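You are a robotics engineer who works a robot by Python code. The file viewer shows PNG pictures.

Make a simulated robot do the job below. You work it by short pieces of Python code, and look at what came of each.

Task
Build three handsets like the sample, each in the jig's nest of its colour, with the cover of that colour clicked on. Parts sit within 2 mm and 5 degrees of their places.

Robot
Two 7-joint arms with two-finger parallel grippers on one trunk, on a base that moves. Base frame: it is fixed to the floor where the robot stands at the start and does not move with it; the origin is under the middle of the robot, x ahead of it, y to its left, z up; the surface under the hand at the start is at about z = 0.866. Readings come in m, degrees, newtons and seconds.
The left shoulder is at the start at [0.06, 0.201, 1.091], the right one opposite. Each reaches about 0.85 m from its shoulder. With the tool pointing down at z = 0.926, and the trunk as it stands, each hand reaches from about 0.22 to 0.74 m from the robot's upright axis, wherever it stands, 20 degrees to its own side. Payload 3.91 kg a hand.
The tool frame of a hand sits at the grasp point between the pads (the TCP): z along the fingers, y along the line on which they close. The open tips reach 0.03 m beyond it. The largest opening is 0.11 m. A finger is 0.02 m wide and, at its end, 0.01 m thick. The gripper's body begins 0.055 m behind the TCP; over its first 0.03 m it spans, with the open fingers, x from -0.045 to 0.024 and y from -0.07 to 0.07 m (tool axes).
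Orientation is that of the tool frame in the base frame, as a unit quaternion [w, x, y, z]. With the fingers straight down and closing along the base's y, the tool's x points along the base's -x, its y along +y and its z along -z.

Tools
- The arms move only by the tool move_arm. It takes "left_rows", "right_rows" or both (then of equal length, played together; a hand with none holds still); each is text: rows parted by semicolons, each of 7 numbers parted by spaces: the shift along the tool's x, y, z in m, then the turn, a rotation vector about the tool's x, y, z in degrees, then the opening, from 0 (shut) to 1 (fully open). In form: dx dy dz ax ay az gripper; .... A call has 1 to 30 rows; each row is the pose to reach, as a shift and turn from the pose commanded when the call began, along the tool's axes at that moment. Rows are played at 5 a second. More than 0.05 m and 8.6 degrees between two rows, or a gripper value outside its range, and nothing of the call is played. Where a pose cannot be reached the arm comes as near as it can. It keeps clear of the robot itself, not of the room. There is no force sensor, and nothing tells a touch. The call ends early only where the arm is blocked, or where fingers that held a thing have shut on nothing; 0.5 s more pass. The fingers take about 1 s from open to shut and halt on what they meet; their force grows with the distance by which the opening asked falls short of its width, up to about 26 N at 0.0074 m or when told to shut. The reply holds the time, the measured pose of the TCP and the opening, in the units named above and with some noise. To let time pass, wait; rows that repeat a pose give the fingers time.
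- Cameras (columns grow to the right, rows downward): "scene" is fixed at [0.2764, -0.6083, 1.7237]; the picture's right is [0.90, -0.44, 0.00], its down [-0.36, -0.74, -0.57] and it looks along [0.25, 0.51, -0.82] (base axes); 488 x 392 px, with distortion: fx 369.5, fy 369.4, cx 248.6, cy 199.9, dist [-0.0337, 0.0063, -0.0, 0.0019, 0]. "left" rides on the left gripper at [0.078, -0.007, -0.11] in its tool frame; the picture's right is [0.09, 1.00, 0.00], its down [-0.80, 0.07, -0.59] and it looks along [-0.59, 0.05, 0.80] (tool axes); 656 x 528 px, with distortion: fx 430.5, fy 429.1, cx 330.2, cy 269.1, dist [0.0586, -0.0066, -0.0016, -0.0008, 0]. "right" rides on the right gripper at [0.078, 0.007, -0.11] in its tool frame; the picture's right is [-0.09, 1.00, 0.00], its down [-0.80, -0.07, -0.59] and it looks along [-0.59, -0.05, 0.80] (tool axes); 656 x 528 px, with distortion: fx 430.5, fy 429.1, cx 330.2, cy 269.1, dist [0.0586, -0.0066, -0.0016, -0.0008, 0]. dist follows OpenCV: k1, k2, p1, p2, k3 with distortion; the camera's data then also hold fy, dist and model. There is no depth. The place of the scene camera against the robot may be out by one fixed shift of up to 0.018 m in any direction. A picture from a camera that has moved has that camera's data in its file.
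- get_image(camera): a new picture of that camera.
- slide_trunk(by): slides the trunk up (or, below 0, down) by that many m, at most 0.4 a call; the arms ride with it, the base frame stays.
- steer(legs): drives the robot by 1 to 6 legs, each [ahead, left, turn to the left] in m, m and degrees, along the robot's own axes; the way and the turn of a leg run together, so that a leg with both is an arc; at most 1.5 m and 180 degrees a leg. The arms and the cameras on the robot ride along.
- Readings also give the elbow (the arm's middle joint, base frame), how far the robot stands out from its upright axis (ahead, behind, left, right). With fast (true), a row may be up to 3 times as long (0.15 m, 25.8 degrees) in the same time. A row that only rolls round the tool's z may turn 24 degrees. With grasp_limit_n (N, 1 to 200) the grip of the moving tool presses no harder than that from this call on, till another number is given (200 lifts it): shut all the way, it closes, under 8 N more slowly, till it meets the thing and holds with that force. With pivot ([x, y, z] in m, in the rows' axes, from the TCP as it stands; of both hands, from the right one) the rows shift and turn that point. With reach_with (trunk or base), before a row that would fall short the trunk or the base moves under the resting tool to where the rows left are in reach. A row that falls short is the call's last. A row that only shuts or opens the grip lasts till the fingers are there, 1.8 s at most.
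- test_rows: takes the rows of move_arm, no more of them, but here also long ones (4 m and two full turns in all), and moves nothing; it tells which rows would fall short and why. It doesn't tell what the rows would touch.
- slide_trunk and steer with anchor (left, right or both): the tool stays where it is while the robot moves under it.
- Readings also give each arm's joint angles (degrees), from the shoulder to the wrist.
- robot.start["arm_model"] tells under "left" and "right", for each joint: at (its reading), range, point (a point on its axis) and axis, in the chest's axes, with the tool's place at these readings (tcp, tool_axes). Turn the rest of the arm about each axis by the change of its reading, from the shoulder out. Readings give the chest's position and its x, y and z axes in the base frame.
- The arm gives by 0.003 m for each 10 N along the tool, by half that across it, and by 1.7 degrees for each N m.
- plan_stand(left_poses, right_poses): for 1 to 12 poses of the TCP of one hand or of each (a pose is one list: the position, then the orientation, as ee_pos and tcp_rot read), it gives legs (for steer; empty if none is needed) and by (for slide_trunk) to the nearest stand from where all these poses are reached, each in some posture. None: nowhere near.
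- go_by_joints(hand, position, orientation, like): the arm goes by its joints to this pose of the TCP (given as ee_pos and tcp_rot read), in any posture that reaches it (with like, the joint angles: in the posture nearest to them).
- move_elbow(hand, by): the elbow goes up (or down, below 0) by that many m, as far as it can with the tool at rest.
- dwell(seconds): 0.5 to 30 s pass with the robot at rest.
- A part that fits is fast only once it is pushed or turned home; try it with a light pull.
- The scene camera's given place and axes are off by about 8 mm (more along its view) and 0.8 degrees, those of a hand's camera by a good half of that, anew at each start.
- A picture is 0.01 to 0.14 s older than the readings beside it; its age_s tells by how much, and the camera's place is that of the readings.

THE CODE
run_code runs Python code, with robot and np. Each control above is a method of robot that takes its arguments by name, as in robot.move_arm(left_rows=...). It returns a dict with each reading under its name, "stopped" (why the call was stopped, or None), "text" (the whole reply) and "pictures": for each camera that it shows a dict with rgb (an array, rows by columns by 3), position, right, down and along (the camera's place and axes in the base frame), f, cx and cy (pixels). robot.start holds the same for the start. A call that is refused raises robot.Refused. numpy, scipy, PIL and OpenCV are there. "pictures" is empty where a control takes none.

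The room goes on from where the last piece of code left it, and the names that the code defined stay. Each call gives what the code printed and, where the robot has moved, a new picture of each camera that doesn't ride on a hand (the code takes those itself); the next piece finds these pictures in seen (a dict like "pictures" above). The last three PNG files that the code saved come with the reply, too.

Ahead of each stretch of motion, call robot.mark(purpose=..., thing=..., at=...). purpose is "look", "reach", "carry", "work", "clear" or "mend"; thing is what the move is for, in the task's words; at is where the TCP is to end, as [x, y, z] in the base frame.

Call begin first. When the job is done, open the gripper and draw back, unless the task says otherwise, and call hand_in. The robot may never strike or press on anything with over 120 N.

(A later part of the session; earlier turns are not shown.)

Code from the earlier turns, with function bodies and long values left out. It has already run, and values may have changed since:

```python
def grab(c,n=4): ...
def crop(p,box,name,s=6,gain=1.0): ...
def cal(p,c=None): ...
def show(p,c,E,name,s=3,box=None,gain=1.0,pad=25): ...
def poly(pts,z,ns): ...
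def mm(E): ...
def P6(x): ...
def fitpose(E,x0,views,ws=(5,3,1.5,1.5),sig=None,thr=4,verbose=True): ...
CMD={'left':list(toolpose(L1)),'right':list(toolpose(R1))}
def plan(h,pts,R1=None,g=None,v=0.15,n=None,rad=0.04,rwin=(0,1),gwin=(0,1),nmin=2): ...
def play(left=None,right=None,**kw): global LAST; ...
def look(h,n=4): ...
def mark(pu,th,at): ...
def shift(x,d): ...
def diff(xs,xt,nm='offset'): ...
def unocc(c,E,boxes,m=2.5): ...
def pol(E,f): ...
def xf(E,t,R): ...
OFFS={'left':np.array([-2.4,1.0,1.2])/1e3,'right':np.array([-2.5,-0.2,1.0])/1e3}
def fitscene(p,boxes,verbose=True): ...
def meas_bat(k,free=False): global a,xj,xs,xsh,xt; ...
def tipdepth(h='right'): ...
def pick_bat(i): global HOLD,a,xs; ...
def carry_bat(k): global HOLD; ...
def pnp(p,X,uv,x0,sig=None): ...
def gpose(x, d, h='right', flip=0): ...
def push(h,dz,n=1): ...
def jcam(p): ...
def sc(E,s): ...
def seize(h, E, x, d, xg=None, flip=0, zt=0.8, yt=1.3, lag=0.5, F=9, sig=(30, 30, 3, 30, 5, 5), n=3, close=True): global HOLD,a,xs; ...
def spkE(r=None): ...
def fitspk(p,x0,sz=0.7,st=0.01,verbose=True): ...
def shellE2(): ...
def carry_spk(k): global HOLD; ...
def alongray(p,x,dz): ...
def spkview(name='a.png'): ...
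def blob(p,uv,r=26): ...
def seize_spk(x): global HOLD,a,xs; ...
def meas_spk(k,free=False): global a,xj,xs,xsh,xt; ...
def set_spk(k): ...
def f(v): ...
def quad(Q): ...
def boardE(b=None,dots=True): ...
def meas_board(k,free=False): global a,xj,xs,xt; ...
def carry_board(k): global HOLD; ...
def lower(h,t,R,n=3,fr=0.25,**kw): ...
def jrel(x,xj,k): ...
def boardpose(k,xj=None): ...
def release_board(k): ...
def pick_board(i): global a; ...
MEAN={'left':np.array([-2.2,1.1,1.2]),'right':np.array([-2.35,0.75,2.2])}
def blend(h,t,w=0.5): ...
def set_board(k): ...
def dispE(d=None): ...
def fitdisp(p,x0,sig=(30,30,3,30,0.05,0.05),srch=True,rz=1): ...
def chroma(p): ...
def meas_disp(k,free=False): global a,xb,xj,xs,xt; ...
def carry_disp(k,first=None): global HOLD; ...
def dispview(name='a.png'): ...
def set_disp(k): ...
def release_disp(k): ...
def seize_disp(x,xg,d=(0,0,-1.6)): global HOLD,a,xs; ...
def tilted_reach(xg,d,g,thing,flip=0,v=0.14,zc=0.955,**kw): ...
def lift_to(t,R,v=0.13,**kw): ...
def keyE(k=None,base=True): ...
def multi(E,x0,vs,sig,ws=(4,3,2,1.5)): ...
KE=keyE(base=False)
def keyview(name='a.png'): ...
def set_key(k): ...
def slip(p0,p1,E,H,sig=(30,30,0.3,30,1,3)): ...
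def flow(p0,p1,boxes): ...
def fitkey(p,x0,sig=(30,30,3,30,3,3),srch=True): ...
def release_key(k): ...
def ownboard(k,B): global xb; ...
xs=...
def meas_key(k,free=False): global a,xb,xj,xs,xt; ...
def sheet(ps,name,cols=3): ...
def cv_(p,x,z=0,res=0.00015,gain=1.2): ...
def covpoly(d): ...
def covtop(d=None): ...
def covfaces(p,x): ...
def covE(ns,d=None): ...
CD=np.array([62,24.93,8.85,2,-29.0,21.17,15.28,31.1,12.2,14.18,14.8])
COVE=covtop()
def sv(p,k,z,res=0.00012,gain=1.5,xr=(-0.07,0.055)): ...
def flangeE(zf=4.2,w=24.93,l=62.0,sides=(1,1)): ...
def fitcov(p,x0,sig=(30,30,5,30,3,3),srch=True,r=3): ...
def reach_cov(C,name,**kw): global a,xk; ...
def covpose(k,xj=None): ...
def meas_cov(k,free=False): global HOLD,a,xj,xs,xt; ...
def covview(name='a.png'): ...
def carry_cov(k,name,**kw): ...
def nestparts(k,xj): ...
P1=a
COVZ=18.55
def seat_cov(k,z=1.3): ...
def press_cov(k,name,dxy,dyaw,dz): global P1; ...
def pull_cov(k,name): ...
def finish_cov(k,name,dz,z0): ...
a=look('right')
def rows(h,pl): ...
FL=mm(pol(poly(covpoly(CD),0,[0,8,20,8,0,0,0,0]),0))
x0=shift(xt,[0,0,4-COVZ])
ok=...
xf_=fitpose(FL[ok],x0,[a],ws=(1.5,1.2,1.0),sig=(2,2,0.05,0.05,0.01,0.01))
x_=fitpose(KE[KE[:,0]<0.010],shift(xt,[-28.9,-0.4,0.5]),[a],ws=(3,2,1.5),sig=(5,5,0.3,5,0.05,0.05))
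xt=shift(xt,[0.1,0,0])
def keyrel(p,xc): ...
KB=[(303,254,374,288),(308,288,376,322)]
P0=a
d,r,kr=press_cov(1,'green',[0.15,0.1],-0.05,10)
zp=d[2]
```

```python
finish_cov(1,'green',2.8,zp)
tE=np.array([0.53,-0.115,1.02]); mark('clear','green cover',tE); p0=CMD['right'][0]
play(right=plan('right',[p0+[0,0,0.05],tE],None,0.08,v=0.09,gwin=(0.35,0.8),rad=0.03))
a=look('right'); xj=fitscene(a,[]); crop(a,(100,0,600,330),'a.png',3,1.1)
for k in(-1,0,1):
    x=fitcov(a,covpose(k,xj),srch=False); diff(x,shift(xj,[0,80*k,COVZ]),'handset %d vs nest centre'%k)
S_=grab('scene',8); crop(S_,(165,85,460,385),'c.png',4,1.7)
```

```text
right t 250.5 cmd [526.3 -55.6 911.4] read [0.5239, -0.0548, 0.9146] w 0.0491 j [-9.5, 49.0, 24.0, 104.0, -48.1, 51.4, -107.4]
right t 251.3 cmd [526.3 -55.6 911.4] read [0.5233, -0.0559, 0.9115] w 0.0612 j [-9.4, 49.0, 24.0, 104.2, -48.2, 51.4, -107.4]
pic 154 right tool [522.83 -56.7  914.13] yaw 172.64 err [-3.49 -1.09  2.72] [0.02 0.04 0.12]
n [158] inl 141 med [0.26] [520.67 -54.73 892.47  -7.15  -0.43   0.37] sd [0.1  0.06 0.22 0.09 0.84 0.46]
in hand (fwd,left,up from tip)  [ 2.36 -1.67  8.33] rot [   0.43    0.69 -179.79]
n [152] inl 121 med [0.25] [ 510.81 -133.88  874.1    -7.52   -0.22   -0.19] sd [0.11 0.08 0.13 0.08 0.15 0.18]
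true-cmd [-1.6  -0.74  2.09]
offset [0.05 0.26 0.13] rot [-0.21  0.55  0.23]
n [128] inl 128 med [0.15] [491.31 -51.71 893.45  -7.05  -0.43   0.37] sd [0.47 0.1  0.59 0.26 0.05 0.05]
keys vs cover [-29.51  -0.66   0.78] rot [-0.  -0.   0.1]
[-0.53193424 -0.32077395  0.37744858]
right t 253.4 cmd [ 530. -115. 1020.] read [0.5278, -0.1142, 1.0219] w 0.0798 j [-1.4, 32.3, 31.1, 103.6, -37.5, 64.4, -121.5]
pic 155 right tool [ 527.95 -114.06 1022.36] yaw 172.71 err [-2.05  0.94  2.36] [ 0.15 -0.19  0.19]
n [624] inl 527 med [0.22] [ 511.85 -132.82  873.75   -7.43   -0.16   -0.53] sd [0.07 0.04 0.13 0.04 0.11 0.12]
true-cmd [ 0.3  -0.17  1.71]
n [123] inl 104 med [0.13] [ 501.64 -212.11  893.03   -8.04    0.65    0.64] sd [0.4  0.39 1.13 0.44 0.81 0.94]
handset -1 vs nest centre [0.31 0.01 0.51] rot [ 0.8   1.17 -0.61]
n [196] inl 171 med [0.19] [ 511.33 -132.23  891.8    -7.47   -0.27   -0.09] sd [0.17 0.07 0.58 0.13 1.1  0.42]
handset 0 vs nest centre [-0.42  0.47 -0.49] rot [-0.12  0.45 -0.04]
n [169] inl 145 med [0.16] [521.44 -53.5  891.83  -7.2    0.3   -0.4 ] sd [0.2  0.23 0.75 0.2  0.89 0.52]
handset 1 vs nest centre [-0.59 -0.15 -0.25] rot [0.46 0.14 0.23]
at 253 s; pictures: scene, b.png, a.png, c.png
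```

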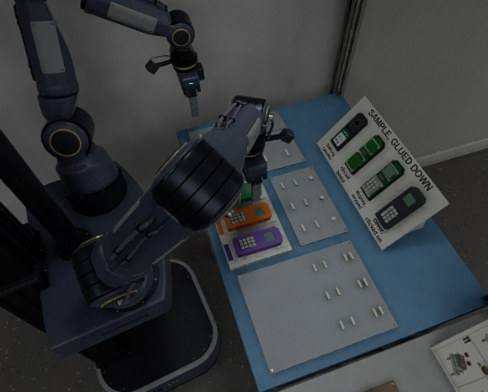

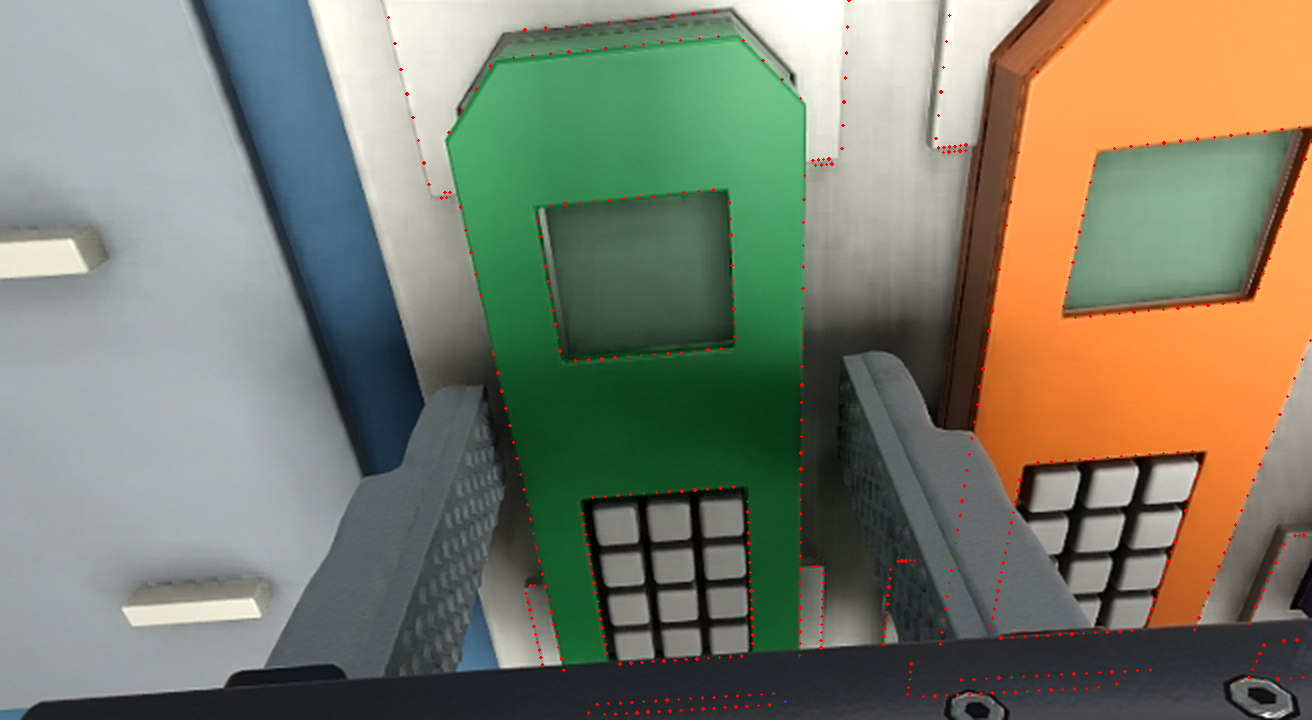

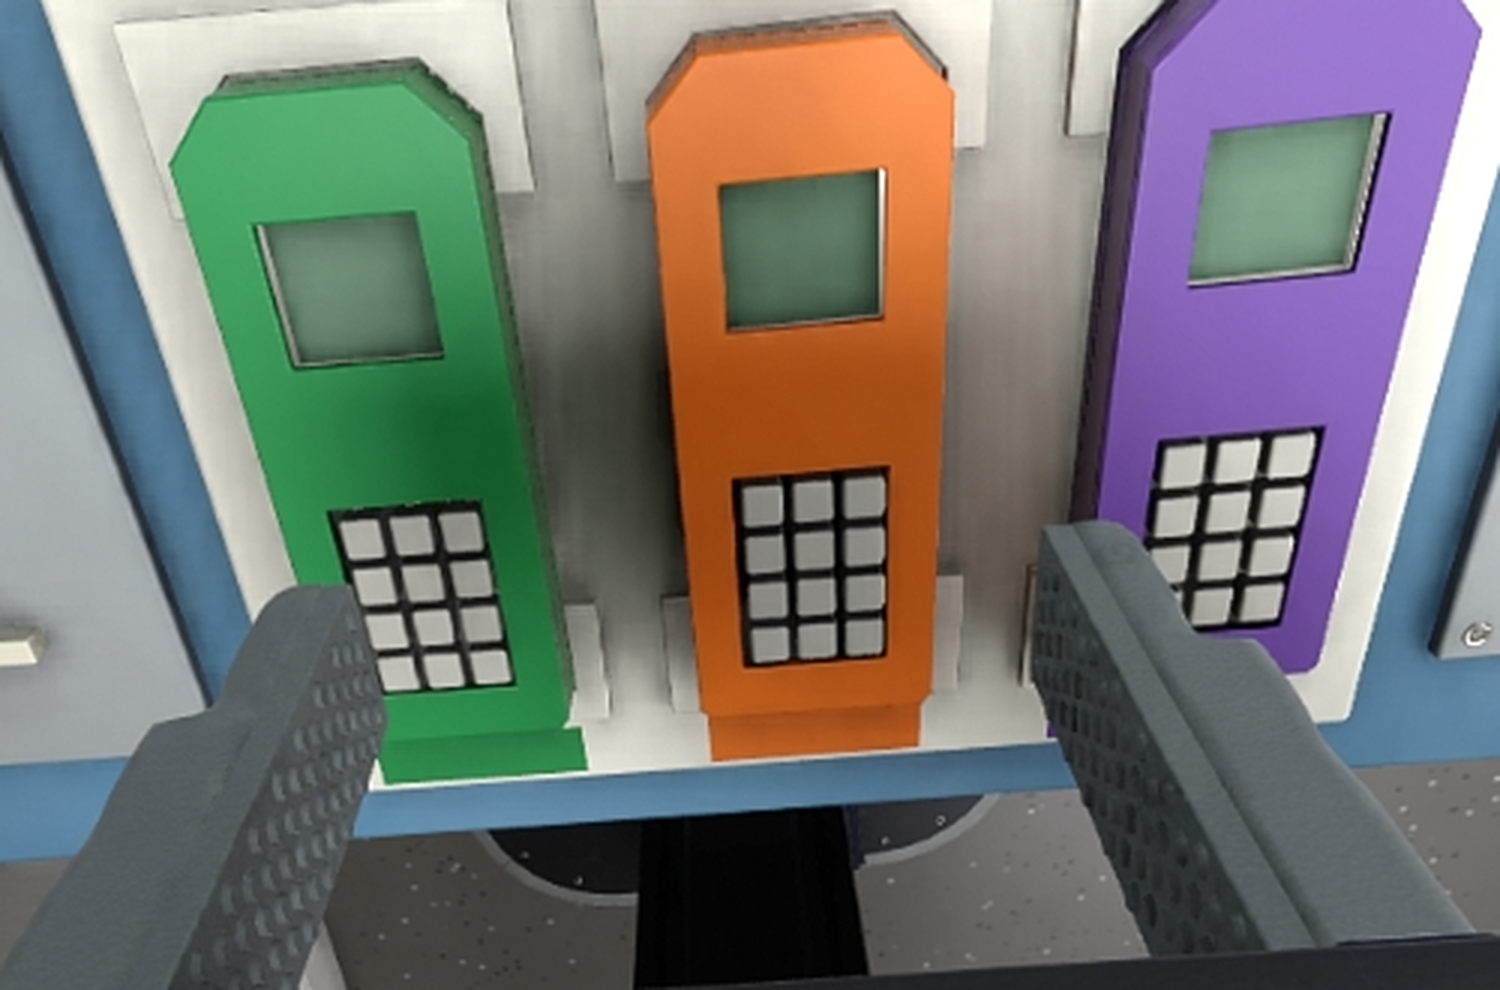

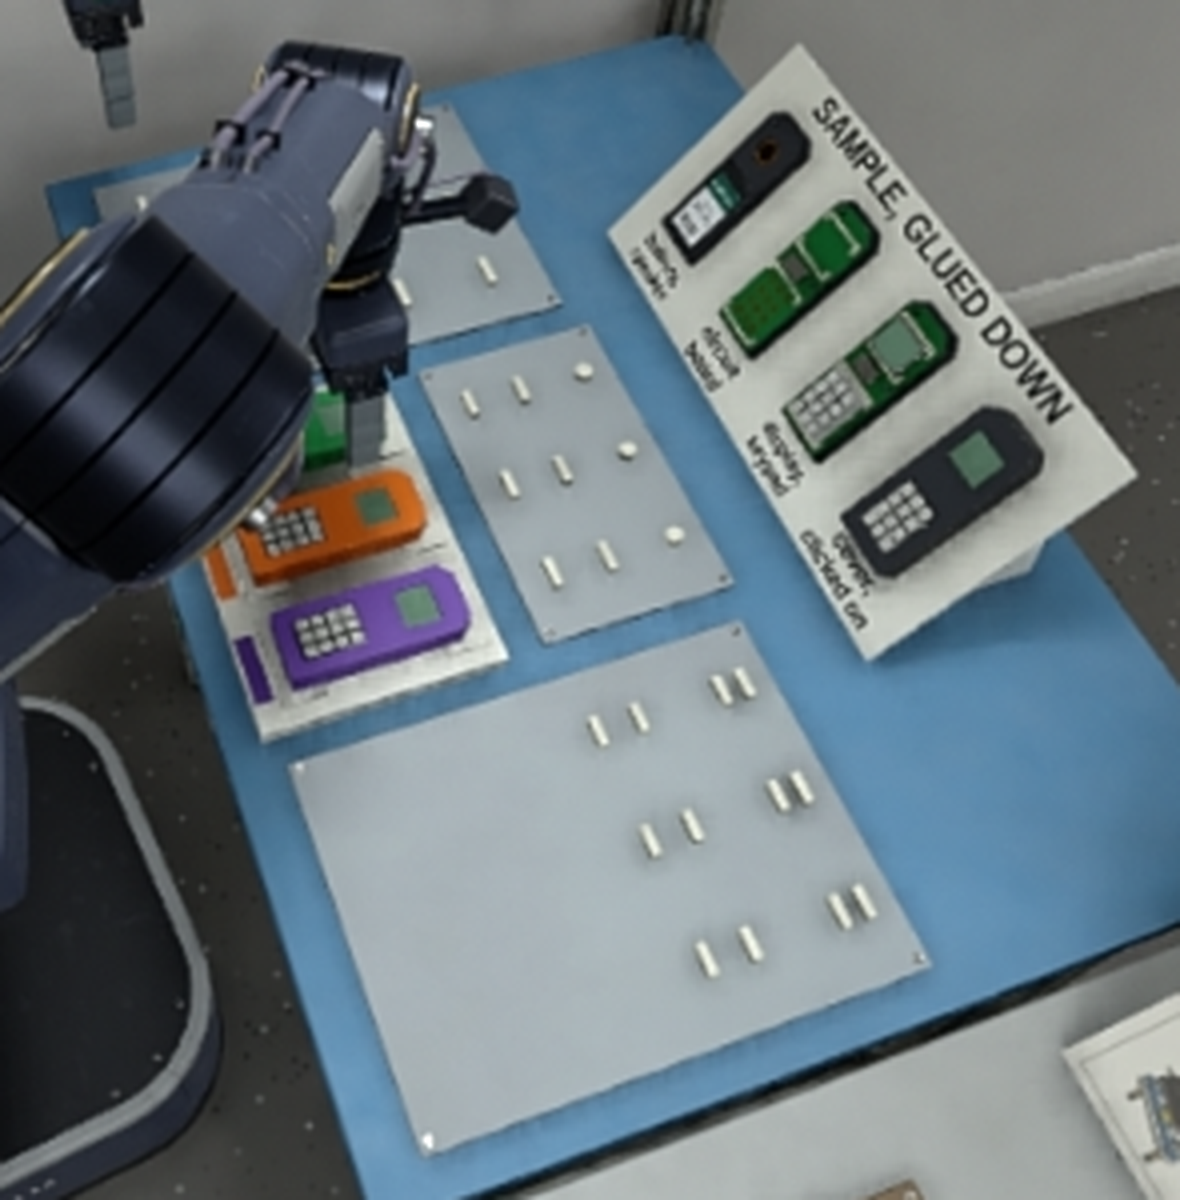

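Request:
hand_in()

```text
Handed in.
```

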